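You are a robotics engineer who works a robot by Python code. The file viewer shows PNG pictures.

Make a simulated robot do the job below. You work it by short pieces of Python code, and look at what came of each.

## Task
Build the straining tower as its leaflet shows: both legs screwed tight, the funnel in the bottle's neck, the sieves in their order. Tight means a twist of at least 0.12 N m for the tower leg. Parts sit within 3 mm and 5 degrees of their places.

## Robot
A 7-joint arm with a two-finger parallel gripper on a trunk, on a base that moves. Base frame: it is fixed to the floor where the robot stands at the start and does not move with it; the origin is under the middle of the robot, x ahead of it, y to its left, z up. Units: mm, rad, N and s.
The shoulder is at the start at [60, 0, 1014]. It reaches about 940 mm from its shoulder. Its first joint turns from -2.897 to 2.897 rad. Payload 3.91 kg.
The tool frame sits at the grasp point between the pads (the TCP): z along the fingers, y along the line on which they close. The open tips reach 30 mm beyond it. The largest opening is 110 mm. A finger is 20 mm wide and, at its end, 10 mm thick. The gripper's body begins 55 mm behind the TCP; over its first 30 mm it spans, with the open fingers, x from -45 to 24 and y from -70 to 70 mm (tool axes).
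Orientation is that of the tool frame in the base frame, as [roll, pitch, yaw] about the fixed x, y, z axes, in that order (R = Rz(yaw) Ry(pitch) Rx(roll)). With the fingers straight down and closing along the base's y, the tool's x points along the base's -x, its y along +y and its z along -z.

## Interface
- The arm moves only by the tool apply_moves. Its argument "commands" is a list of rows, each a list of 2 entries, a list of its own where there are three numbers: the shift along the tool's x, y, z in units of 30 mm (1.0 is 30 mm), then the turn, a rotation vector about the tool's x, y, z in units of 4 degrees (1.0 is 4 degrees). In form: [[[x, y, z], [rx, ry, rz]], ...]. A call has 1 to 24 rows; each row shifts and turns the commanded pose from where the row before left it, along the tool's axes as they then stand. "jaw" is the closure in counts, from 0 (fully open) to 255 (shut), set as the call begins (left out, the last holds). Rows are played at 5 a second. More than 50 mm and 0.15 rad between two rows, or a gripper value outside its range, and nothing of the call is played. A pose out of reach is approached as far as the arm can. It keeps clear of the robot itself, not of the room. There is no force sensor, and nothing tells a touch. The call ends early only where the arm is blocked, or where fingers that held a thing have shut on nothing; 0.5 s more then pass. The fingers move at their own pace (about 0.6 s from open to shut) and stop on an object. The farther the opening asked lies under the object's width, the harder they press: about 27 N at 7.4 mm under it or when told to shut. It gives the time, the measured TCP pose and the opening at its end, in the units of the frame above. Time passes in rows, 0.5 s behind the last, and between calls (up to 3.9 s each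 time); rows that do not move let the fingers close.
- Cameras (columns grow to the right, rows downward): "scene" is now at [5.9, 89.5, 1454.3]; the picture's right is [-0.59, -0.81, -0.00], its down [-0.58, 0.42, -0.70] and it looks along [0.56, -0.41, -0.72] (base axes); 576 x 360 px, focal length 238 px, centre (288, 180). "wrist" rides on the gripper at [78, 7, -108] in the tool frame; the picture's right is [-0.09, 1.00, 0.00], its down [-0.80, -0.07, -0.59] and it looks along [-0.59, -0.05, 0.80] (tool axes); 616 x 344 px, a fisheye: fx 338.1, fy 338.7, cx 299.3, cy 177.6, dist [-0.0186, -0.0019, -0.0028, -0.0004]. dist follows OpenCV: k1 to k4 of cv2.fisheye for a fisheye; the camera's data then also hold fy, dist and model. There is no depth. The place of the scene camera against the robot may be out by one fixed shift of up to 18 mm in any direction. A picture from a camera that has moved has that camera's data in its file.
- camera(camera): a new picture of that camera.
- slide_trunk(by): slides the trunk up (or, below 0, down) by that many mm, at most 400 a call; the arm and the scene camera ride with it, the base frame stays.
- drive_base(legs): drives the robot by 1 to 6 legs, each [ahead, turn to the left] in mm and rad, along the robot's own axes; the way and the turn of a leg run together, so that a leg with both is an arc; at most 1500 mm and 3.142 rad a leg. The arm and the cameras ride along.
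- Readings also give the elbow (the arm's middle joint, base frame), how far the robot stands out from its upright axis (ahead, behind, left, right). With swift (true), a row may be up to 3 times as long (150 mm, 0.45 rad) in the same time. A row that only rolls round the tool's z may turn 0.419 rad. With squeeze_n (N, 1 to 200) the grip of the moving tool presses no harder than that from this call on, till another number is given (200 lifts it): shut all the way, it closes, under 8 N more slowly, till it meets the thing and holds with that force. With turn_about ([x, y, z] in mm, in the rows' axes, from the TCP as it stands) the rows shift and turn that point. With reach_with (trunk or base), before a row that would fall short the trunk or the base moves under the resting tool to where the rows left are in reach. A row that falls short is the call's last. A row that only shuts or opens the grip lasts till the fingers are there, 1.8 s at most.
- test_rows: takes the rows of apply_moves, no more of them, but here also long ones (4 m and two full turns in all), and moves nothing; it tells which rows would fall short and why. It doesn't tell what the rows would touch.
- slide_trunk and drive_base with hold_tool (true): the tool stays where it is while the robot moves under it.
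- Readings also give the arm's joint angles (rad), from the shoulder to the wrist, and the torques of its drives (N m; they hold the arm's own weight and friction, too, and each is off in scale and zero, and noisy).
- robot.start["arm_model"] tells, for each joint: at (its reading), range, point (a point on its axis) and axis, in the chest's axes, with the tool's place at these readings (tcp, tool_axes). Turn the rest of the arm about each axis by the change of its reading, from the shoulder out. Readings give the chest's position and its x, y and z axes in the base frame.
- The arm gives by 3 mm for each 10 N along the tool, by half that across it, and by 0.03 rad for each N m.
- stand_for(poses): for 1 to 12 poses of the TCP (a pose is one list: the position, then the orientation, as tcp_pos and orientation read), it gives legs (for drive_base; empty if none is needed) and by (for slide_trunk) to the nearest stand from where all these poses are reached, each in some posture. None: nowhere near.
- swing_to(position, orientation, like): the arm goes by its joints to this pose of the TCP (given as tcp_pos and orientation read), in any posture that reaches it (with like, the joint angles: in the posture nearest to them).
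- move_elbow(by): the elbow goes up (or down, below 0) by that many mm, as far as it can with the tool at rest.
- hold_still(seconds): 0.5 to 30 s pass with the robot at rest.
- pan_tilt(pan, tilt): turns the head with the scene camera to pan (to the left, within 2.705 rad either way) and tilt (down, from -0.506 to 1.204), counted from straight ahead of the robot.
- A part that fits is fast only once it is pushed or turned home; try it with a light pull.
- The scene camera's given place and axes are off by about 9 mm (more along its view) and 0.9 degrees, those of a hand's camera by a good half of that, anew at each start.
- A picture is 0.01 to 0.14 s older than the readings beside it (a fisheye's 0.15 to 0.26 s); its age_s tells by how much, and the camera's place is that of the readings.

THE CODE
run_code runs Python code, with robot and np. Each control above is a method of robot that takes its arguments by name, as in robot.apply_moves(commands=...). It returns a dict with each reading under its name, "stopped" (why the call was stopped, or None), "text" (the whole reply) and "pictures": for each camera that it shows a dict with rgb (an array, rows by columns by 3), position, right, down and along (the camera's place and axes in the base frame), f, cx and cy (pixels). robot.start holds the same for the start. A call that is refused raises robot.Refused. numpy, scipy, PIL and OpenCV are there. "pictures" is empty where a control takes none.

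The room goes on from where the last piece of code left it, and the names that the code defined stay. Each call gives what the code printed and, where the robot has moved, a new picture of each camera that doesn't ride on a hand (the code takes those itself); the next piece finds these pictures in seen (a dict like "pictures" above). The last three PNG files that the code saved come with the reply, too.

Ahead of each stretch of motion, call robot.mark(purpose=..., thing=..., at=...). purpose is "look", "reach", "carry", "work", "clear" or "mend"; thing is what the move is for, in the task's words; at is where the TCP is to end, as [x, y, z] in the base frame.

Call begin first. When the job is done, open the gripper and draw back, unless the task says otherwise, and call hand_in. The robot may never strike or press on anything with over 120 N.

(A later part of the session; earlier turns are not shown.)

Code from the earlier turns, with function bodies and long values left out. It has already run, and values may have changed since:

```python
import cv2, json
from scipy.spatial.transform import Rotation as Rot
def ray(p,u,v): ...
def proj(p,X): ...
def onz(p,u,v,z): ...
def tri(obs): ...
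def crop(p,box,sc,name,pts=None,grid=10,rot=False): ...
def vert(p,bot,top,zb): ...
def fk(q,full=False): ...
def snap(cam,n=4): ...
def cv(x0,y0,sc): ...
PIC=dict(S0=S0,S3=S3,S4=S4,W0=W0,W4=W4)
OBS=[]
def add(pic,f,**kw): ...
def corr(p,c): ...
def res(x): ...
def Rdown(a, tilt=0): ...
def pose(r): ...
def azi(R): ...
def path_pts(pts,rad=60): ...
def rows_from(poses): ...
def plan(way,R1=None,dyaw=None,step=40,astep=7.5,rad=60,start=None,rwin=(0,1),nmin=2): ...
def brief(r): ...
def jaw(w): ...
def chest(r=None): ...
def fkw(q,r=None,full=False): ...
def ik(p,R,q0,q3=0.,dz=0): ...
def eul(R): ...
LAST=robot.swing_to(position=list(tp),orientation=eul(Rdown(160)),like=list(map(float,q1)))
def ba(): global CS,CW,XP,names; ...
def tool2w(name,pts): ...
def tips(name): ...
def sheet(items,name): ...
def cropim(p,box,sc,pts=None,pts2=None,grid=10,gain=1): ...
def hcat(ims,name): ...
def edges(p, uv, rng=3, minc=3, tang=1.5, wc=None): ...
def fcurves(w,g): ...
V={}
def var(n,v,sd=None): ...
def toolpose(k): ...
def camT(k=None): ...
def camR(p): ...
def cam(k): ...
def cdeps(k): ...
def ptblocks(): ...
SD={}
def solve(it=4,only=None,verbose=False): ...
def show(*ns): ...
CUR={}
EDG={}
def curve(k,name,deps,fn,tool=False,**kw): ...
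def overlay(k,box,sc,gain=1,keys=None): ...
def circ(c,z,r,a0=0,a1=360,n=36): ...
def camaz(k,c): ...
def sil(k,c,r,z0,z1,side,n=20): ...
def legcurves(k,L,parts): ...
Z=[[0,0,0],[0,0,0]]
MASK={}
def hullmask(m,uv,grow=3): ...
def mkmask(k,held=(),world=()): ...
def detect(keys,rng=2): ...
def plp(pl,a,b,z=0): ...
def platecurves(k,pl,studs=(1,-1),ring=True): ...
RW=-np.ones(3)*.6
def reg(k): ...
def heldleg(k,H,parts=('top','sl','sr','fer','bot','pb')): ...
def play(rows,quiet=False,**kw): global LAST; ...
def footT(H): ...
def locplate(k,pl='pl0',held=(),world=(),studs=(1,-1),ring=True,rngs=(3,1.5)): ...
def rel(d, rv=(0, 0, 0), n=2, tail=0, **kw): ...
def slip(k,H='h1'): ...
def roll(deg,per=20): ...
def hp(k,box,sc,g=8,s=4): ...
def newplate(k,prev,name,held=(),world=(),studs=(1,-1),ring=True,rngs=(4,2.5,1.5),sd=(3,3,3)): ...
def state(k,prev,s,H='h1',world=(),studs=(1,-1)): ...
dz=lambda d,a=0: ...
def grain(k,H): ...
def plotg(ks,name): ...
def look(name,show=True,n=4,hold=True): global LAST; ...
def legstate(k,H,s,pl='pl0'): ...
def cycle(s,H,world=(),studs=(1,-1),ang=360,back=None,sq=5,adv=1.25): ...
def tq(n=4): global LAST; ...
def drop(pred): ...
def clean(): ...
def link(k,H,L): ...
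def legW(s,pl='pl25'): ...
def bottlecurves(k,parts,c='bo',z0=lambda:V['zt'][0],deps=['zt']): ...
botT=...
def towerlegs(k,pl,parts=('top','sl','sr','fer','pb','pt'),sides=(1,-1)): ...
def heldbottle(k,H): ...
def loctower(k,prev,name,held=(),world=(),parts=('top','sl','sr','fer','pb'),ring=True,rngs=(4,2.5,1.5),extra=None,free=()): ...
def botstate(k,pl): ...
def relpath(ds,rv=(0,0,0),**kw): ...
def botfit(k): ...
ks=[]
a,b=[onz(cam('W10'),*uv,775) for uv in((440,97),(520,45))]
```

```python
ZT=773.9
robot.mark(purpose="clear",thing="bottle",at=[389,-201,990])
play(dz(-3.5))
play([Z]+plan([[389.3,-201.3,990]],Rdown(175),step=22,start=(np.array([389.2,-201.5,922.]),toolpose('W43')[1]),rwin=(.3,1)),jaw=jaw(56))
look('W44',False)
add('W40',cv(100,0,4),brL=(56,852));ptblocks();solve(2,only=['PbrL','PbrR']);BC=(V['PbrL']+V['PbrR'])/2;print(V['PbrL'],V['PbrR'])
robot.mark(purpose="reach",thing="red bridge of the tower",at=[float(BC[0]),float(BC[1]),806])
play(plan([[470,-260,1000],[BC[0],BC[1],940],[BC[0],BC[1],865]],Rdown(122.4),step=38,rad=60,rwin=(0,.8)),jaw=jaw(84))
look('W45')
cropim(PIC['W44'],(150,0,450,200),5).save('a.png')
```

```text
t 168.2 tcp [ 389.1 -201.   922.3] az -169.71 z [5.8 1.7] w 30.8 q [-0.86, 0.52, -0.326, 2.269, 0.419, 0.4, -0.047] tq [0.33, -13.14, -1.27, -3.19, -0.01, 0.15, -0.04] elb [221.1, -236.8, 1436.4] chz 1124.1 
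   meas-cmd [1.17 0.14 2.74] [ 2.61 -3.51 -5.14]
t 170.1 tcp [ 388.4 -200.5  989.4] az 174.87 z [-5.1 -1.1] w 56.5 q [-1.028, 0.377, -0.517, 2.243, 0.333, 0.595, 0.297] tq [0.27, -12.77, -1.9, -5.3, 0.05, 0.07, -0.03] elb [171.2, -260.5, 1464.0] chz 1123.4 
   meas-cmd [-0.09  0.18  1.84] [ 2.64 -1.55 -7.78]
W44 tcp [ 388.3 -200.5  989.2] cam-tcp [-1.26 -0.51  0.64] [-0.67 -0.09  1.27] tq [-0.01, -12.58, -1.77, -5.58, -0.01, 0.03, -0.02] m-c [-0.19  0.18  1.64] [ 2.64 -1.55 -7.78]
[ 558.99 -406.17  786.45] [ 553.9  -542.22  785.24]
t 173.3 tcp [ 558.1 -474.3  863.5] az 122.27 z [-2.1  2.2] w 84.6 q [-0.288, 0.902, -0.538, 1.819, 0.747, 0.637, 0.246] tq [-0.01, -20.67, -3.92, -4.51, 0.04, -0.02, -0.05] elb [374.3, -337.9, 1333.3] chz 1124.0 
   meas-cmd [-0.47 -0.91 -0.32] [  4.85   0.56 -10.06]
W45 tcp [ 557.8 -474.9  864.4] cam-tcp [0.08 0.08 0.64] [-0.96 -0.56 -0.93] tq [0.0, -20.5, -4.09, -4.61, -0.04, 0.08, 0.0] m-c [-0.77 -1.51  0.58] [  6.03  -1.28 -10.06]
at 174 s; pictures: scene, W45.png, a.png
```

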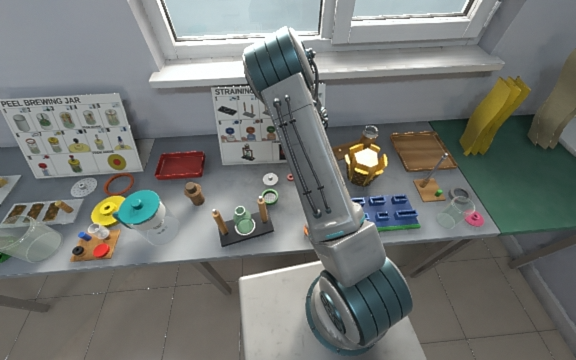

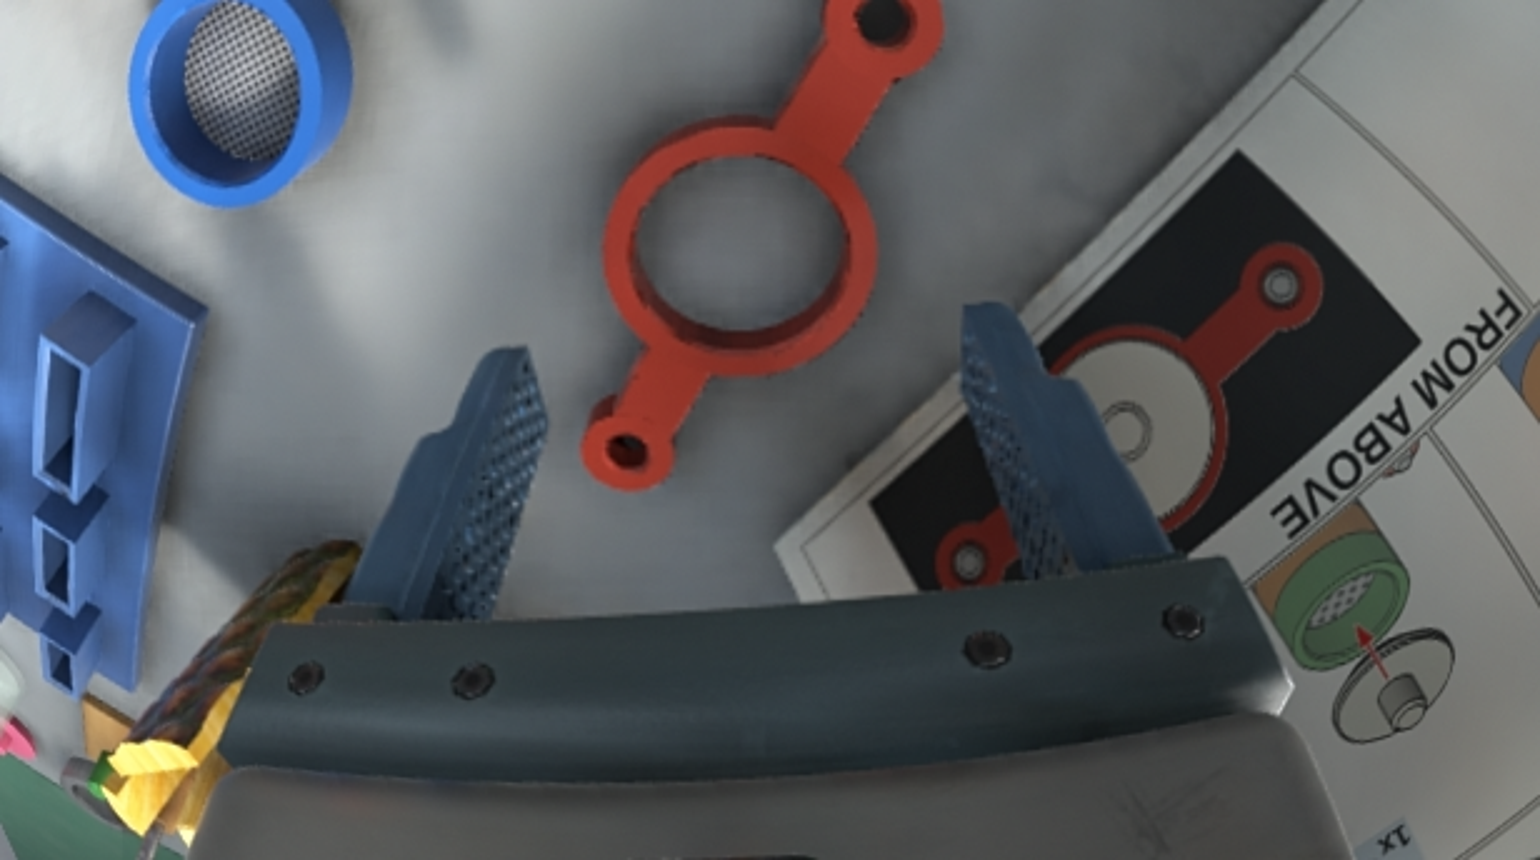

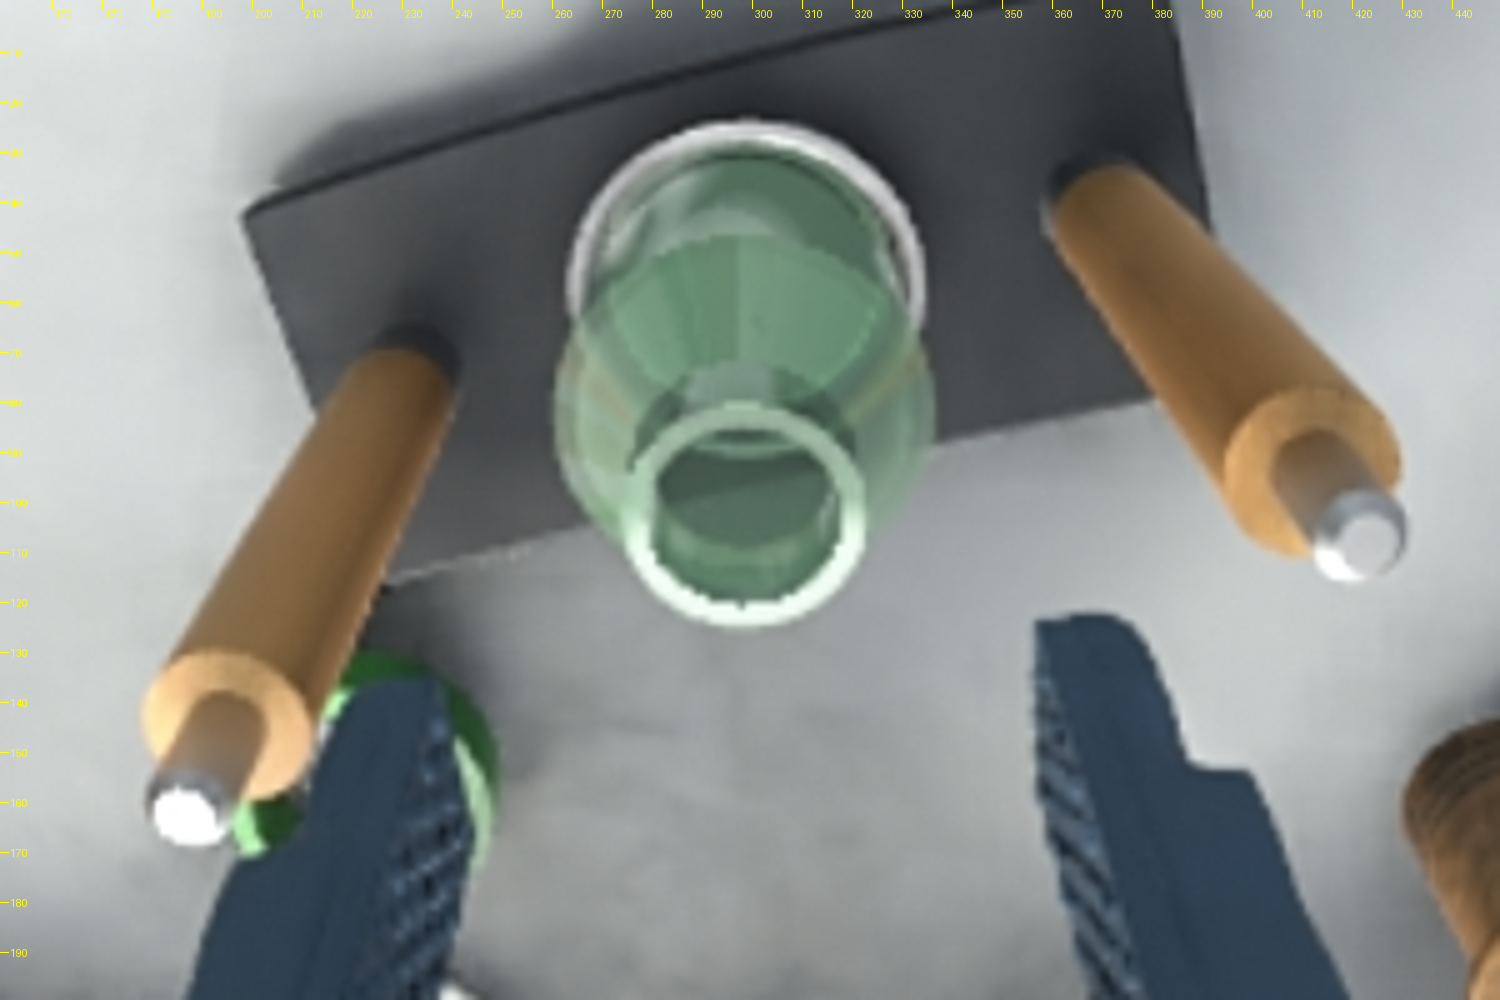

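```python
def botW(pl): C=plp(pl,0,0);return np.r_[circ(C,C[2]+4,28),circ(C,C[2]+80,28),circ(C,C[2]+116,15.5)]
var('bo2',V['pl43'][:2],5);var('bz',[4.],3)
loctower('W44','pl43','pl44',world=[botW('pl43')],parts=('top','sl','sr','fer','pb','pt'),extra=lambda k,n:bottlecurves(k,['to','ti','sh','sh1','sh2'],'bo2',lambda:V['zt'][0]+V['pld'][2]+V['bz'][0],['zt','pld','bz']),free=['bo2','bz'])
print('bottle off centre',V['bo2']-V['pl44'][:2],V['bz'])
var('brd',[31,24,68.2,12,6.3,9,11],[3,3,1,2,1,2,3]);d_=V['PbrL']-V['PbrR']
var('br',[*BC,np.degrees(np.arctan2(d_[1],d_[0]))],10)
def brlocal():
    D=V['brd'];o={};ln=lambda a0,a1,b:np.c_[np.linspace(a0,a1,8),np.full(8,b),np.zeros(8)]
    o['ri']=circ([0,0],0,D[1],n=40)
    for s,a in((1,0),(-1,180)):
        o['ro',s]=circ([0,0],0,D[0],a+24,a+156,22)
        o['eye',s]=circ([s*D[2],0],0,D[3],a-115,a+115,18);o['hole',s]=circ([s*D[2],0],0,D[4],n=16)
        for t in(1,-1): o['arm',s,t]=ln(s*33,s*57,t*D[5])
    return o
def brW(X,n='br'):
    t=np.radians(V[n][3]);return X@np.array([[np.cos(t),np.sin(t),0],[-np.sin(t),np.cos(t),0],[0,0,1]])+V[n][:3]
def bridgecurves(k,n='br'):
    keys=[]
    for q in brlocal(): curve(k,('br',q),[n,'brd'],lambda q=q:brW(brlocal()[q],n),tang=1);keys.append((k,('br',q)))
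    a,_=camaz(k,V[n]);curve(k,('br','low'),[n,'brd'],lambda:circ(V[n],V[n][2]-V['brd'][6],V['brd'][1],a+130,a+230,14));keys.append((k,('br','low')))
    return keys
add('W45',cv(0,0,2.5),brL=(883,18),brR=(627,451),leafBR=(774,545));ptblocks();solve(2)
d_=V['PbrL']-V['PbrR'];V['br'][:]=[*(V['PbrL']+V['PbrR'])/2,np.degrees(np.arctan2(d_[1],d_[0]))]
mkmask('W45');mkmask('W5');ks=bridgecurves('W45')+bridgecurves('W5')+bridgecurves('W9')
for rng in(2.5,1.5,1.2): detect(ks,rng);solve(2,verbose=rng<1.5)
show('cw','br','brd','dW45','PbrL','PbrR','edge','pin','std')
hcat([overlay('W45',(225,0,385,205),5),overlay('W9',(200,0,310,85),6)],'a.png')
```

```text
W44 pl44 [ 389.82 -200.77   93.8 ] d [-0.03 -0.04  0.26  1.22 -1.7  -0.02] n 245 rms 0.58
bottle off centre [-0.33 -0.48] [4.]
[(('pt', 'W9', 'c4'), 3.5), (('pt', 'W10', 'c4'), 1.9), (('pt', 'W10', 'orange'), 4.1), (('W4', ('stt', -1)), 2.6), (('W27', ('leg2', 'fer')), 2.2), (('W40', 'ri'), 1.6), (('W41', 'ri'), 2.6), (('W42', 'ri'), 2.2), (('W45', ('br', 'ri')), 1.6), (('W5', ('br', 'ri')), 1.9), (('W5', ('br', ('ro', -1))), 2.4)]
cw [ 1.18 -3.59 -9.1   0.67 -6.13 14.45] +- [0.12 0.14 0.47 0.75 0.7  0.58]
br [ 556.49 -474.53  785.62   87.74] +- [0.43 0.39 1.08 0.09]
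brd [29.02 24.72 67.82 13.52  5.9   9.02  7.65] +- [0.2  0.16 0.24 0.1  0.09 0.06 0.42]
dW45 [ 0.74 -0.28 -0.13  0.39 -0.1   1.56] +- [0.41 0.54 0.66 1.91 1.95 1.76]
PbrL [ 557.92 -405.74  787.12] +- [0.61 0.58 1.44]
PbrR [ 553.51 -542.21  785.06] +- [0.56 0.6  1.25]
edge [296.95   0.17 773.73] +- [0.48 0.   0.68]
pin [17.93  3.8  19.5 ] +- [0.26 1.   3.  ]
std [68.15  3.3  13.1   3.43] +- [0.11 0.07 0.36 0.25]
at 174 s; pictures: a.png
```

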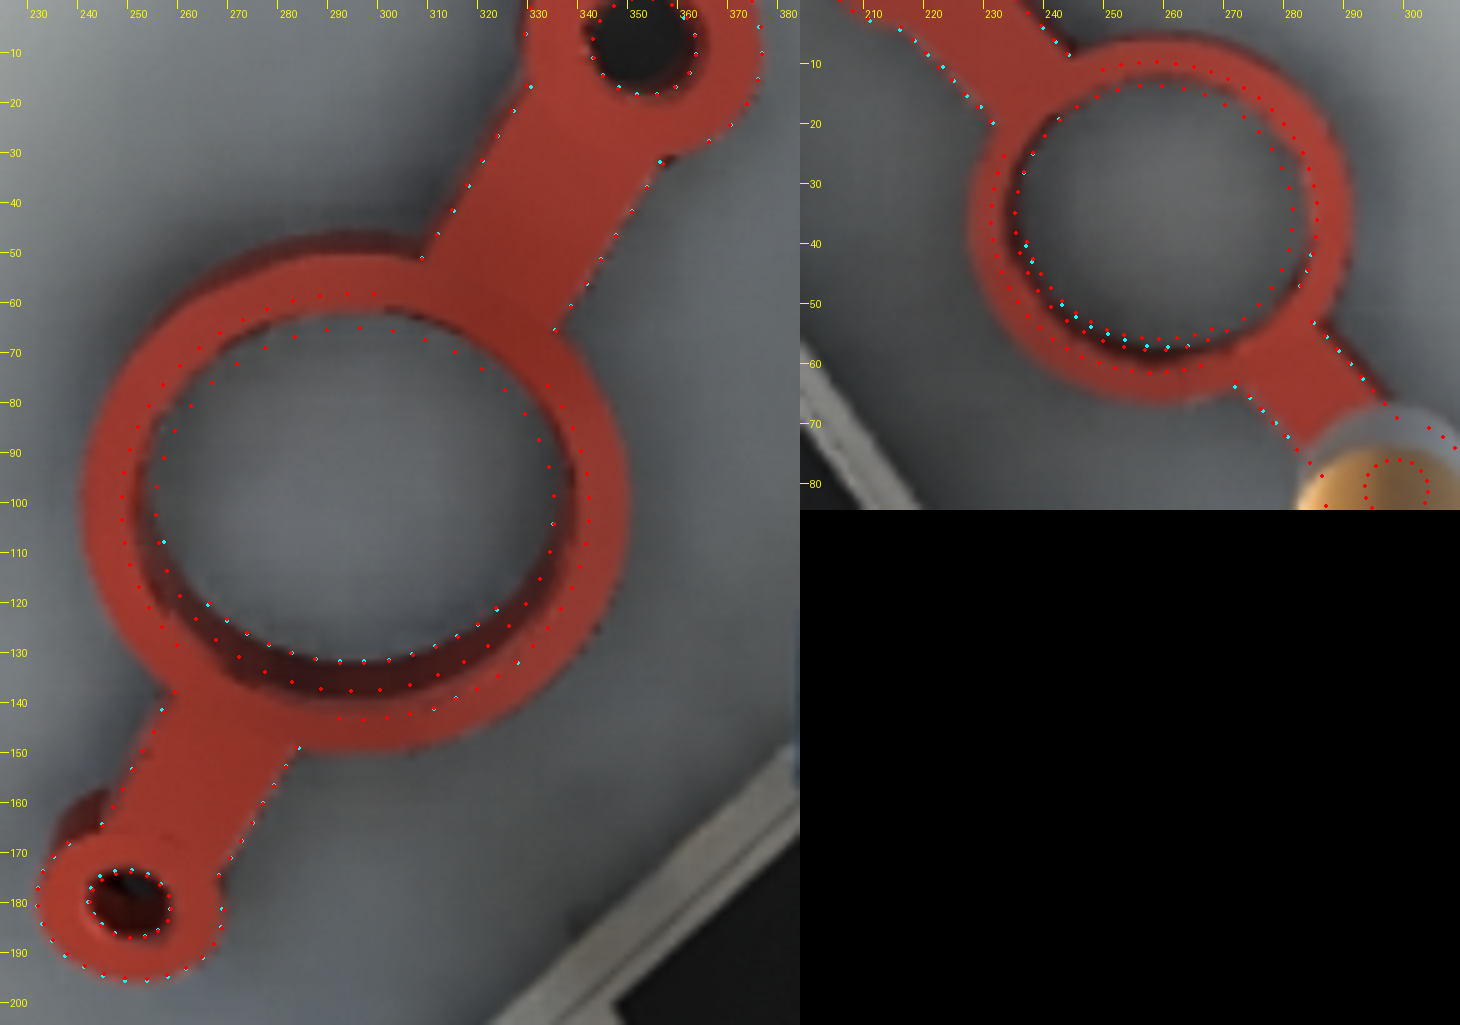

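```python
drop(lambda k,d:k in(('W40','ri'),('W41','ri'),('W42','ri'),('W43','ri'),('W44','ri'),('pt','W9','c4'),('pt','W10','orange'),('W27',('leg2','fer'))))
OBS[:]=[o for o in OBS if o[:2] not in(('W9','c4'),('W10','orange'))]
var('brd',[34.2,27.2,68.1,13.5,6.2,9,10],[3,3,1,2,1,2,3])
for rng in(2,1.5,1.2): detect(ks,rng);solve(2,verbose=rng<1.5)
show('cw','br','brd','dW45','edge')
hcat([overlay('W45',(225,0,385,205),5),overlay('W5',(370,0,510,50),6)],'a.png')
cropim(PIC['W40'],(85,185,140,235),14).save('b.png')
```

```text
[(('pt', 'W10', 'c4'), 2.1), (('W4', ('stt', -1)), 2.6)]
cw [ 1.18 -3.55 -9.25  0.86 -6.13 14.54] +- [0.12 0.14 0.47 0.75 0.71 0.58]
br [ 556.39 -474.06  785.89   87.7 ] +- [0.43 0.39 1.06 0.09]
brd [34.06 26.77 67.85 13.53  5.89  9.01 11.98] +- [0.13 0.14 0.23 0.09 0.09 0.06 0.39]
dW45 [ 0.69  0.12 -0.07  0.38 -0.26  1.07] +- [0.4  0.53 0.64 1.86 1.92 1.75]
edge [296.89   0.17 773.61] +- [0.48 0.   0.68]
at 174 s; pictures: a.png, b.png
```

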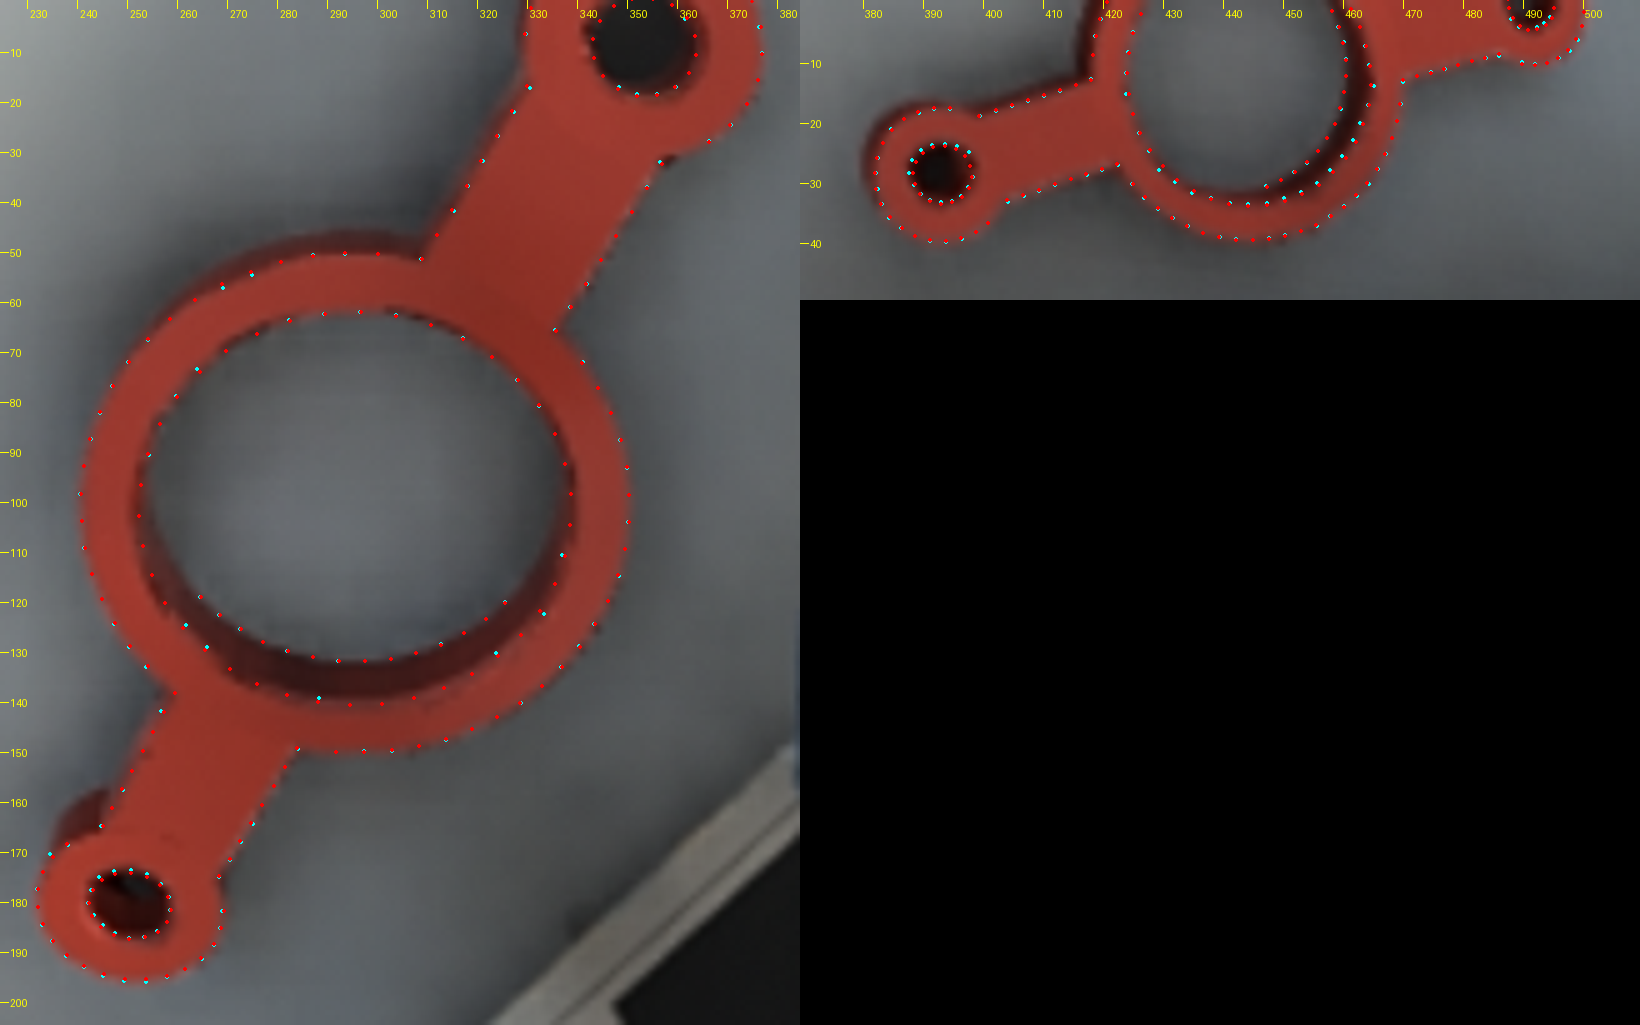

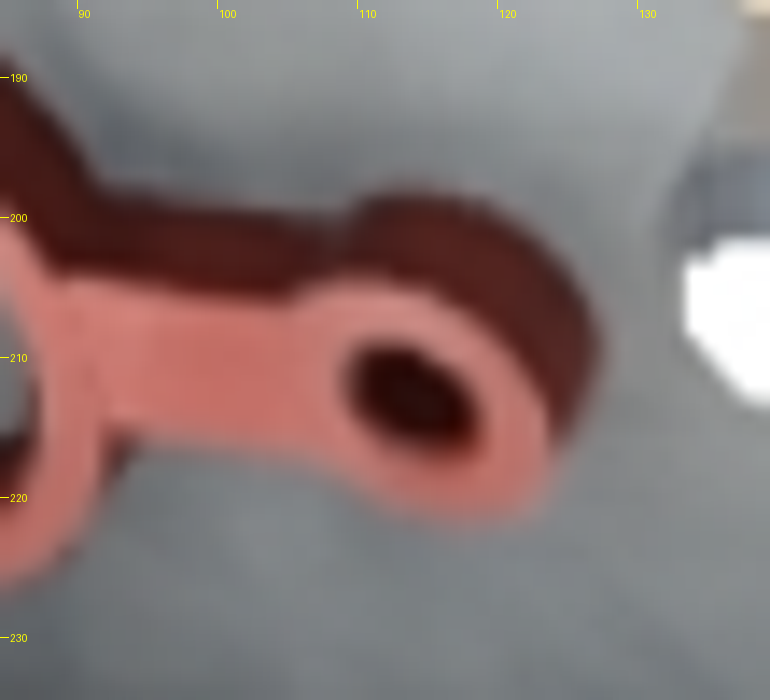

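```python
tp=np.r_[V['br'][:2],805.6]
play(plan([tp+[0,0,25],tp],Rdown(122.7),step=16,start=toolpose('W45'),rwin=(0,.5)))
look('W46',False);mkmask('W46');ks=bridgecurves('W46')
for rng in(4,2,1.2): detect(ks,rng);solve(3,only=['dW46'])
solve(2);show('br','brd','dW46');p_,R_=toolpose('W46');print(p_,R_[:,2]*1000,(V['br'][:3]-p_)@R_)
overlay('W46',(160,10,440,260),5).save('a.png')
```

```text
t 175.5 tcp [ 555.7 -474.5  805.4] az 122.84 z [0.8 1.7] w 84.6 q [-0.225, 1.007, -0.447, 1.792, 0.805, 0.532, 0.188] tq [-0.41, -21.21, -3.92, -4.17, -0.08, 0.1, -0.02] elb [397.1, -347.0, 1296.9] chz 1124.0 
   meas-cmd [-0.61 -1.42  0.63] [ 7.64 -2.6  -6.98]
W46 tcp [ 556.  -474.1  805.3] cam-tcp [-0.55 -1.83  0.78] [-1.16  0.21 -1.52] tq [-0.25, -21.08, -3.48, -4.07, 0.0, 0.06, -0.07] m-c [-0.31 -1.02  0.53] [ 8.19 -3.44 -6.98]
br [ 556.36 -474.06  786.16   87.71] +- [0.38 0.36 0.87 0.08]
brd [34.04 26.74 67.83 13.54  5.9   8.97 11.92] +- [0.11 0.11 0.21 0.07 0.07 0.04 0.23]
dW46 [-0.22 -0.08 -0.44  0.21 -0.   -0.77] +- [0.35 0.45 0.56 1.79 1.87 1.6 ]
[ 555.5  -475.1   805.25] [    1.53     1.88 -1000.  ] [ 0.4   1.24 19.09]
at 176 s; pictures: scene, a.png
```

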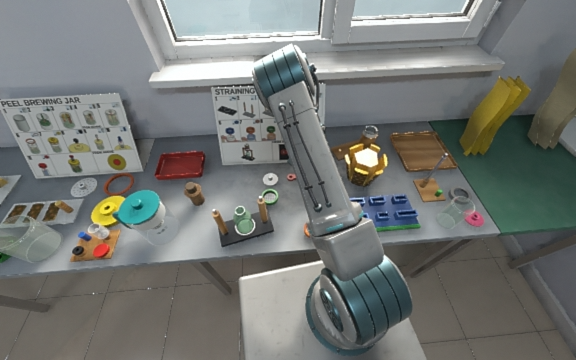

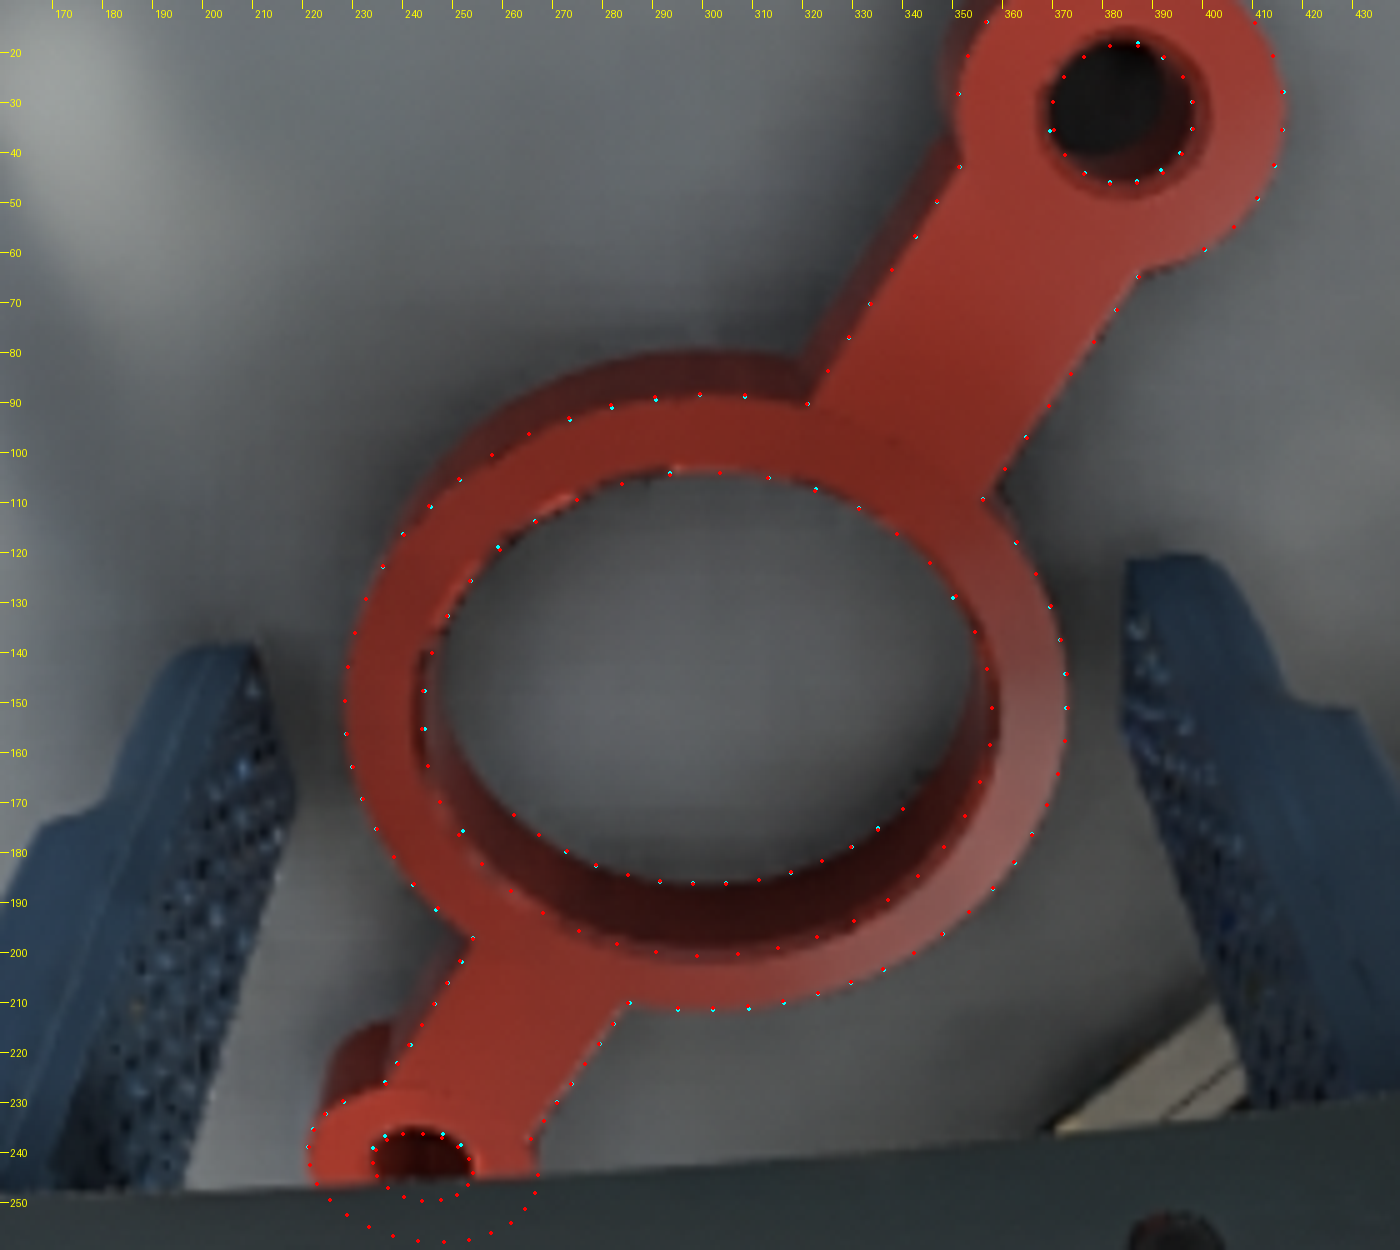

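```python
rel([.8,1,0],n=1,tail=3,jaw=255,squeeze_n=27)
look('W47',False)
if 63<LAST['width']<70:
    C=V['pl44'];robot.mark(purpose="carry",thing="red bridge of the tower",at=[float(C[0]),float(C[1]),956.5])
    st=toolpose('W47')
    rows=plan([st[0]+[0,0,70],[500,-385,1025],[C[0],C[1],1025],[C[0],C[1],988]],Rdown(azi(st[1])+93.8-87.7),step=32,rad=60,start=st,rwin=(.1,.8));print(len(rows))
    play(rows);look('W48')
```

```text
t 176.8 tcp [ 556.9 -473.   803.5] az 122.90 z [ 0.3 -3.4] w 66.0 q [-0.236, 1.011, -0.454, 1.789, 0.799, 0.536, 0.201] tq [-0.46, -20.5, -3.98, -4.06, -0.13, -0.03, 0.03] elb [398.6, -346.6, 1299.2] chz 1123.9 
   meas-cmd [-0.21 -0.93 -1.26] [ 2.55 -2.11 -5.98]
W47 tcp [ 556.8 -473.   803.5] cam-tcp [-0.21 -1.11  2.9 ] [-1.49 -1.31 -0.82] tq [-0.15, -20.82, -3.69, -3.97, -0.05, 0.0, -0.02] m-c [-0.31 -0.93 -1.26] [ 2.55 -2.11 -5.98]
17
t 181.1 tcp [ 389.6 -201.8  989. ] az 128.80 z [-6.1  6.6] w 66.0 q [-1.203, 0.431, -0.733, 2.239, 0.503, 0.639, 0.941] tq [0.09, -13.58, -2.61, -5.14, -0.02, 0.04, -0.08] elb [157.7, -232.6, 1458.9] chz 1122.9 
   meas-cmd [ 0.76 -1.84  1.22] [ 8.42  3.36 -9.45]
W48 tcp [ 389.6 -202.2  989.5] cam-tcp [-1.95  1.03  1.64] [ 0.09 -0.95  1.05] tq [-0.07, -13.0, -2.43, -5.59, -0.02, 0.04, -0.03] m-c [ 0.76 -2.24  1.72] [  8.42   3.35 -11.45]
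at 182 s; pictures: scene, W48.png
```

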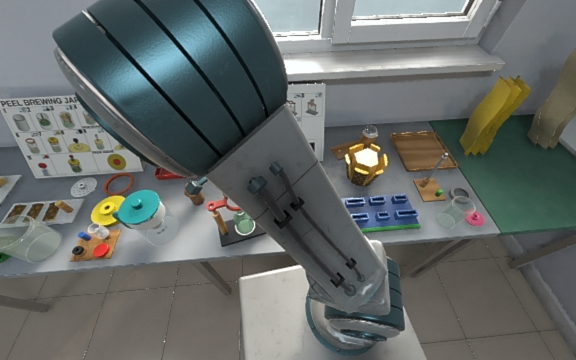

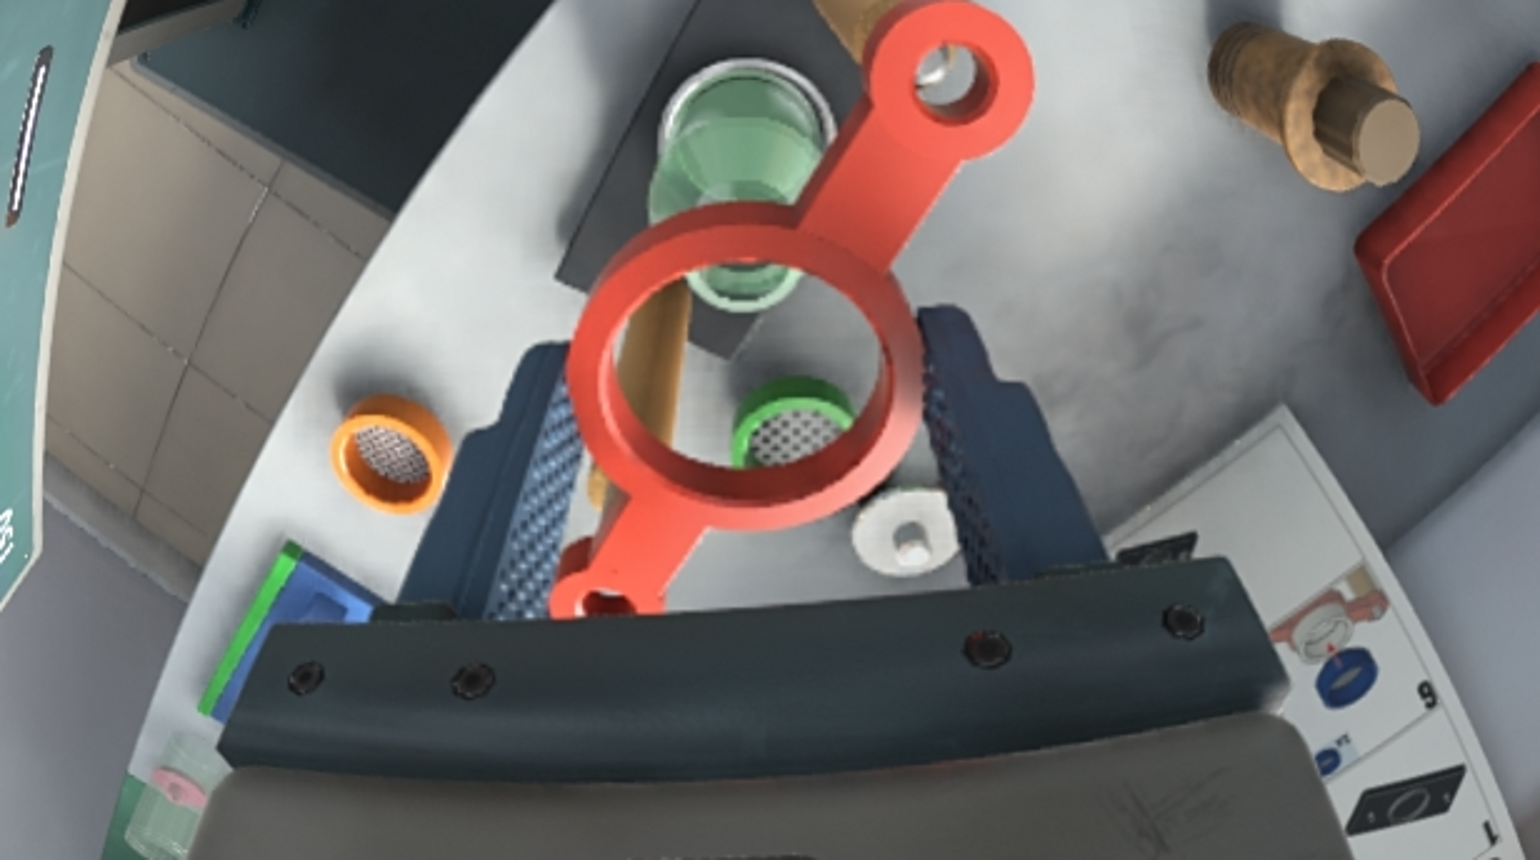

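```python
def T6(X,n): 
    h=V[n];return np.atleast_2d(X)@(Rot.from_rotvec([h[4]/1000,h[5]/1000,0]).as_matrix()@Rot.from_rotvec([0,0,np.radians(h[3])]).as_matrix()).T+h[:3]
def heldbridge(k,n):
    keys=[]
    mkmask(k)
    for q in brlocal():
        if q=='ri': continue
        curve(k,(n,q),[n,'brd'],lambda q=q:T6(brlocal()[q],n),tool=True,tang=1,mask=MASK[k]);keys.append((k,(n,q)))
    curve(k,(n,'low'),[n,'brd'],lambda:T6(circ([0,0],V['brd'][6],V['brd'][1],100,200,14),n),tool=True);keys.append((k,(n,'low')))
    return keys
XM={}
_mk=mkmask
def mkmask(k,held=(),world=()):
    _mk(k,held,world)
    if k in XM: MASK[k]=np.maximum(MASK[k],XM[k])
def redmask(k):
    a=PIC[k]['rgb'].astype(float);m=((a[...,0]>1.45*a[...,1])&(a[...,1]<1.25*a[...,2]+4)).astype(np.uint8)
    return cv2.dilate(m,np.ones((5,5),np.uint8))
var('bofs',V['bo2']-V['pl44'][:2],.3)
def towerbottle(k,pl,parts=('to','ti','sh','sh1','sh2')):
    c=lambda:V[pl][:2]+V['bofs'];z0=lambda:V['zt'][0]+V['pld'][2]+4;a,_=camaz(k,c());D=lambda i:V['bod'][i]
    F=dict(to=lambda:circ(c(),z0()+D(3),D(1)),ti=lambda:circ(c(),z0()+D(3),D(2)),sh=lambda:circ(c(),z0()+D(5),D(0),a-60,a+60,16),sh1=lambda:circ(c(),z0()+D(5),D(0),a+70,a+125,8),sh2=lambda:circ(c(),z0()+D(5),D(0),a-125,a-70,8))
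    m=MASK[k];mkmask(k,HELD.get(k,()));m0=MASK[k];MASK[k]=m
    for n in parts: curve(k,('tb',n),[pl,'bofs','bod','zt','pld'],F[n],minc=2.5,mask=m0)
    curve(k,('tb','ring'),[pl,'rng','zt','pld'],lambda:circ(V[pl],plp(pl,0,0)[2]+V['rng'][2],V['rng'][0],a-85,a+85,20),wc=RW,mask=m0)
    return [(k,('tb',n)) for n in tuple(parts)+('ring',)]
HELD={}
def brstate(k,prev,h0):
    n='hW'+k;var(n,h0,[2,2,2,2,15,15]);XM.pop(k,None);ks=heldbridge(k,n)
    for rng in(3,1.5,1.2): detect(ks,rng);solve(3,only=[n])
    XM[k]=redmask(k);pl='pl'+k[1:]
    loctower(k,prev,pl,world=[botW(prev)],ring=False,extra=towerbottle,parts=('top','sl','sr','fer','pb'))
    p_,R_=toolpose(k);print('held',V[n],'tool',p_,R_[:2,2]*1000,azi(R_))
    e=[]
    for s in(1,-1):
        hole=p_+R_@T6([s*V['std'][0],0,12],n)[0];e.append(hole-plp(pl,s*V['std'][0],0,V['legdim'][2]))
    e=np.array(e);ax=plp(pl,1,0)-plp(pl,0,0);rot=np.cross(ax,(e[0]-e[1])/136)*1000
    nz=R_@(T6([0,0,1],n)-T6([0,0,0],n))[0]
    print('hole bottom - shoulder',e[0],e[1],'mean',e.mean(0),'rot mrad',rot,'bridge down axis',nz[:2]*1000);return e.mean(0),np.array([nz[1]*1000,-nz[0]*1000,rot[2]])
em,er=brstate('W48','pl44',[0,0,19.3,35,0,0])
overlay('W48',(190,0,430,255),5).save('a.png')
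```

```text
W48 pl48 [ 388.   -201.85   93.8 ] d [0.15 0.1  0.19 0.49 1.88 0.01] n 134 rms 0.79
held [ 0.2   0.07 18.96 34.87  4.64 -0.77] tool [ 388.78 -201.58  990.51] [-7.5   7.18] 128.7164011336394
hole bottom - shoulder [ 0.38  0.65 34.52] [ 0.5   0.66 33.92] mean [ 0.44  0.66 34.22] rot mrad [4.39 0.29 0.86] bridge down axis [-10.63   3.68]
at 182 s; pictures: a.png
```

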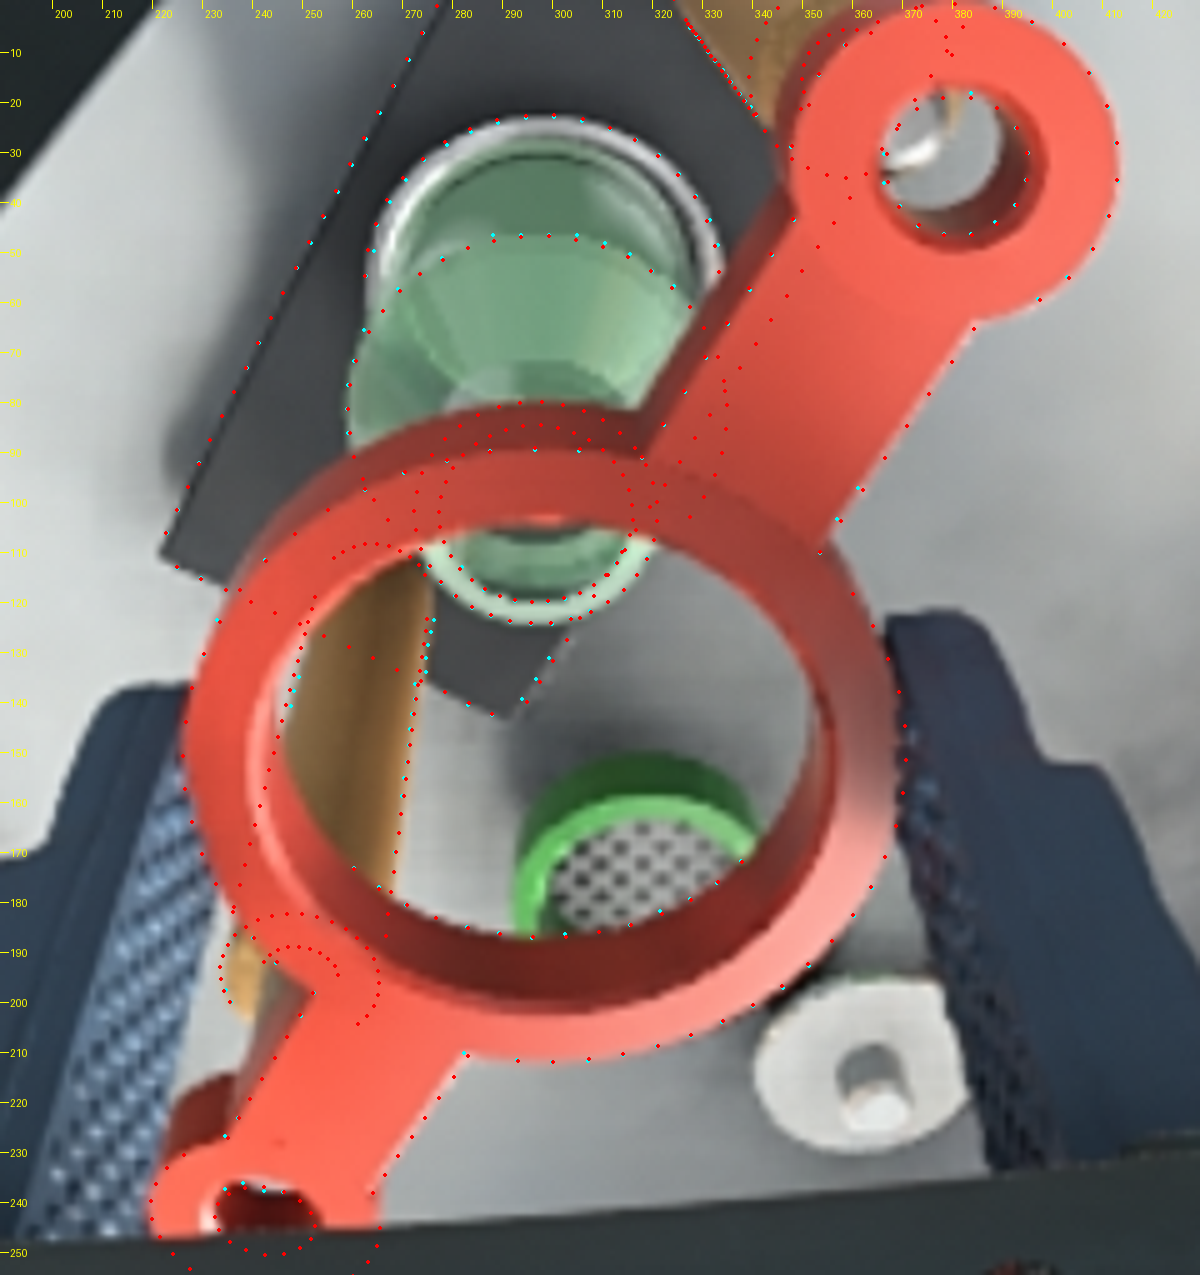

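```python
relpath([[-.6,-.5,-4],[-.6,-.5,-9],[-.6,-.5,-13]],rv=-er*.6)
look('W49',False);em,er=brstate('W49','pl48',V['hWW48'])
overlay('W49',(190,0,430,255),5).save('a.png')
```

```text
t 182.7 tcp [ 389.  -202.2  976.1] az 128.80 z [1.5 3.8] w 66.0 q [-1.182, 0.454, -0.703, 2.251, 0.534, 0.597, 0.915] tq [0.48, -12.87, -2.5, -5.14, 0.06, -0.06, -0.06] elb [164.9, -226.1, 1450.2] chz 1122.9 
   meas-cmd [ 0.71 -1.62  1.32] [ 7.79  2.1  -8.95]
W49 tcp [ 389.  -202.2  976. ] cam-tcp [-1.56  0.81  0.85] [-0.2  -0.36 -0.49] tq [-0.15, -13.2, -2.69, -5.29, -0.03, 0.04, -0.02] m-c [ 0.71 -1.62  1.22] [ 7.79  2.1  -8.95]
W49 pl49 [ 388.01 -201.65   93.97] d [-0.   -0.02  0.59  0.69  2.22  0.  ] n 130 rms 0.55
held [ 0.26  0.12 18.91 34.9   7.77 -1.45] tool [ 388.22 -201.82  977.01] [-0.49  4.4 ] 128.78673252021582
hole bottom - shoulder [ 0.17  0.18 20.68] [-0.03  0.17 20.85] mean [ 0.07  0.18 20.77] rot mrad [-1.21 -0.08 -1.47] bridge down axis [-5.63 -1.6 ]
at 183 s; pictures: scene, a.png
```

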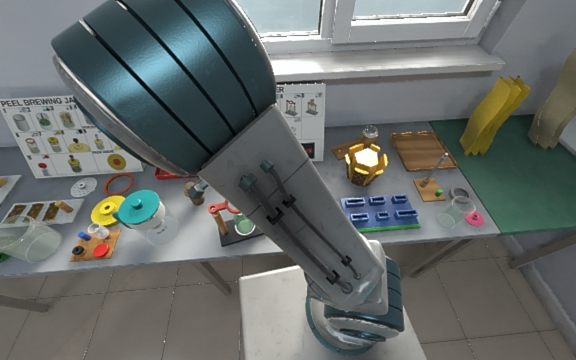

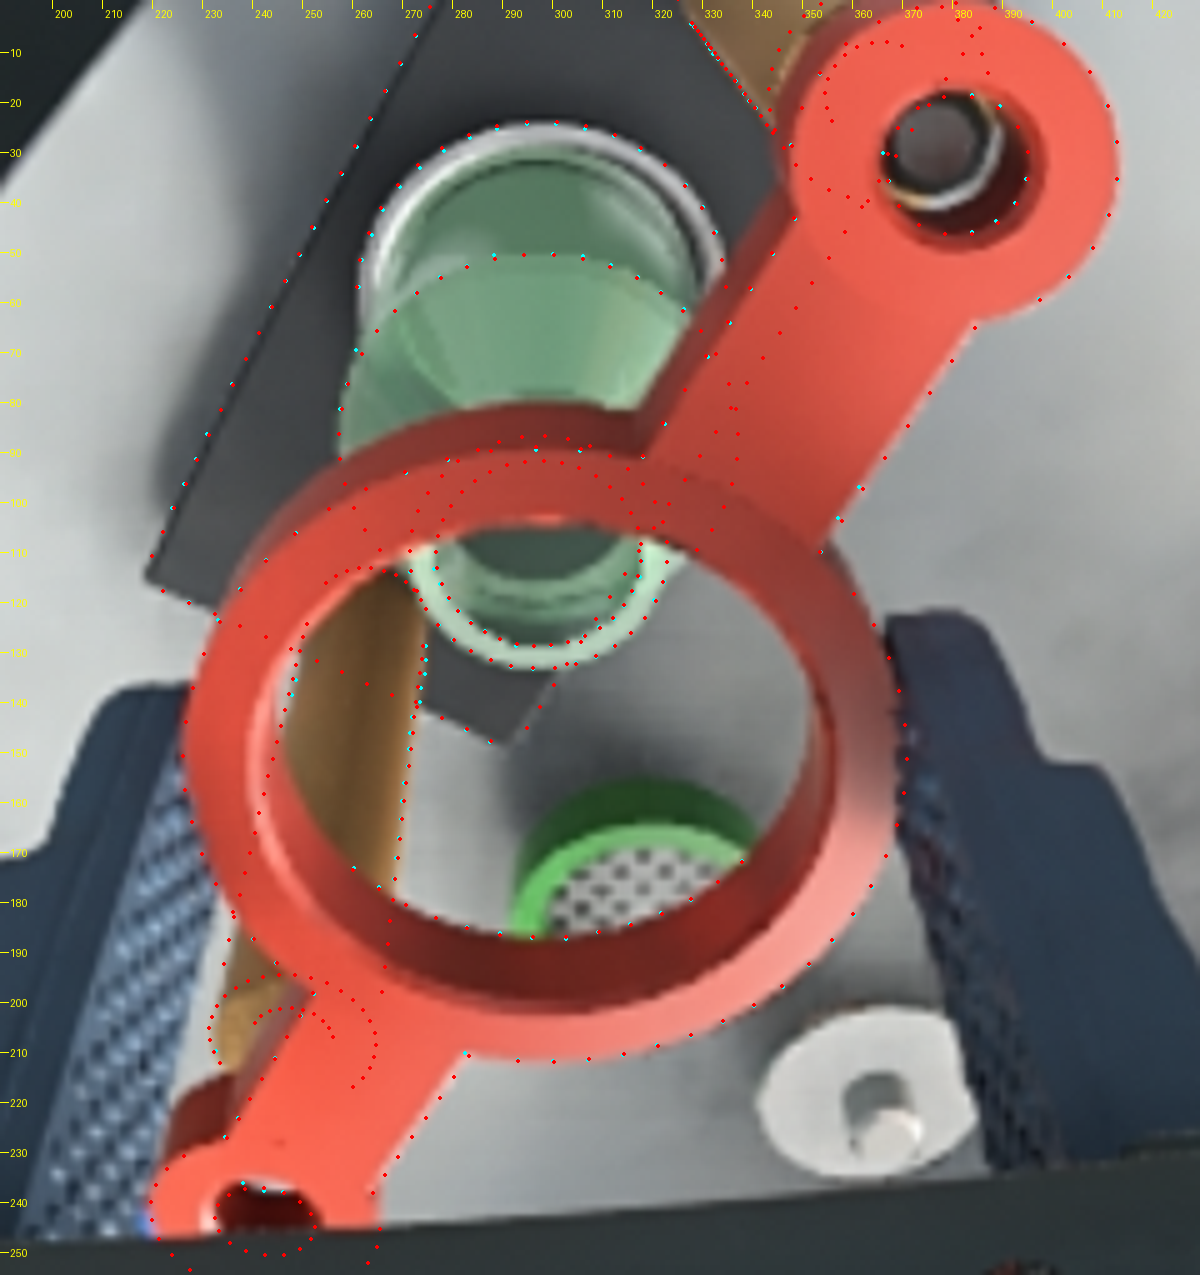

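```python
z0=LAST['tcp_pos'][2]
relpath([[0,0,-2],[0,0,-4],[0,0,-6.5]])
if z0-LAST['tcp_pos'][2]>4.3:
    relpath([[0,0,-4],[0,0,-8],[0,0,-12],[0,0,-14.5],[0,0,-16.5]])
look('W50',False);em,er=brstate('W50','pl49',V['hWW49'])
overlay('W50',(190,0,430,255),5).save('a.png')
```

```text
t 184.0 tcp [ 388.6 -200.8  968.8] az 128.74 z [1.6 3.8] w 66.0 q [-1.162, 0.469, -0.686, 2.255, 0.553, 0.581, 0.897] tq [-0.5, -13.61, -2.73, -4.86, -0.05, -0.04, -0.01] elb [169.5, -224.4, 1448.9] chz 1122.9 
   meas-cmd [ 0.29 -0.17  0.52] [ 7.79  2.09 -9.95]
t 185.3 tcp [ 390.  -202.1  956.1] az 128.74 z [-0.   2.6] w 66.0 q [-1.129, 0.499, -0.648, 2.258, 0.59, 0.552, 0.866] tq [0.17, -10.47, -2.31, -3.43, -0.1, -0.11, -0.03] elb [178.0, -219.0, 1444.1] chz 1123.1 
   meas-cmd [ 1.66 -1.34  4.32] [ 6.53  3.64 -9.96]
W50 tcp [ 390.  -202.   956.1] cam-tcp [-0.78 -0.61  0.23] [ 0.05 -0.    0.24] tq [-0.19, -10.61, -2.35, -3.15, -0.17, -0.1, 0.0] m-c [ 1.66 -1.24  4.32] [ 6.53  3.64 -9.96]
W50 pl50 [ 388.71 -201.44   93.89] d [-0.06 -0.02  0.72  1.64  2.2   0.02] n 133 rms 0.52
held [ 0.21  0.05 19.01 34.79 -0.23  0.03] tool [ 389.55 -202.32  956.93] [-2.21  4.22] 128.75144411474855
hole bottom - shoulder [ 0.6  -0.56  0.9 ] [ 0.77 -0.55  0.28] mean [ 0.69 -0.55  0.59] rot mrad [4.53 0.31 1.28] bridge down axis [-2.05  4.39]
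at 186 s; pictures: scene, a.png
```

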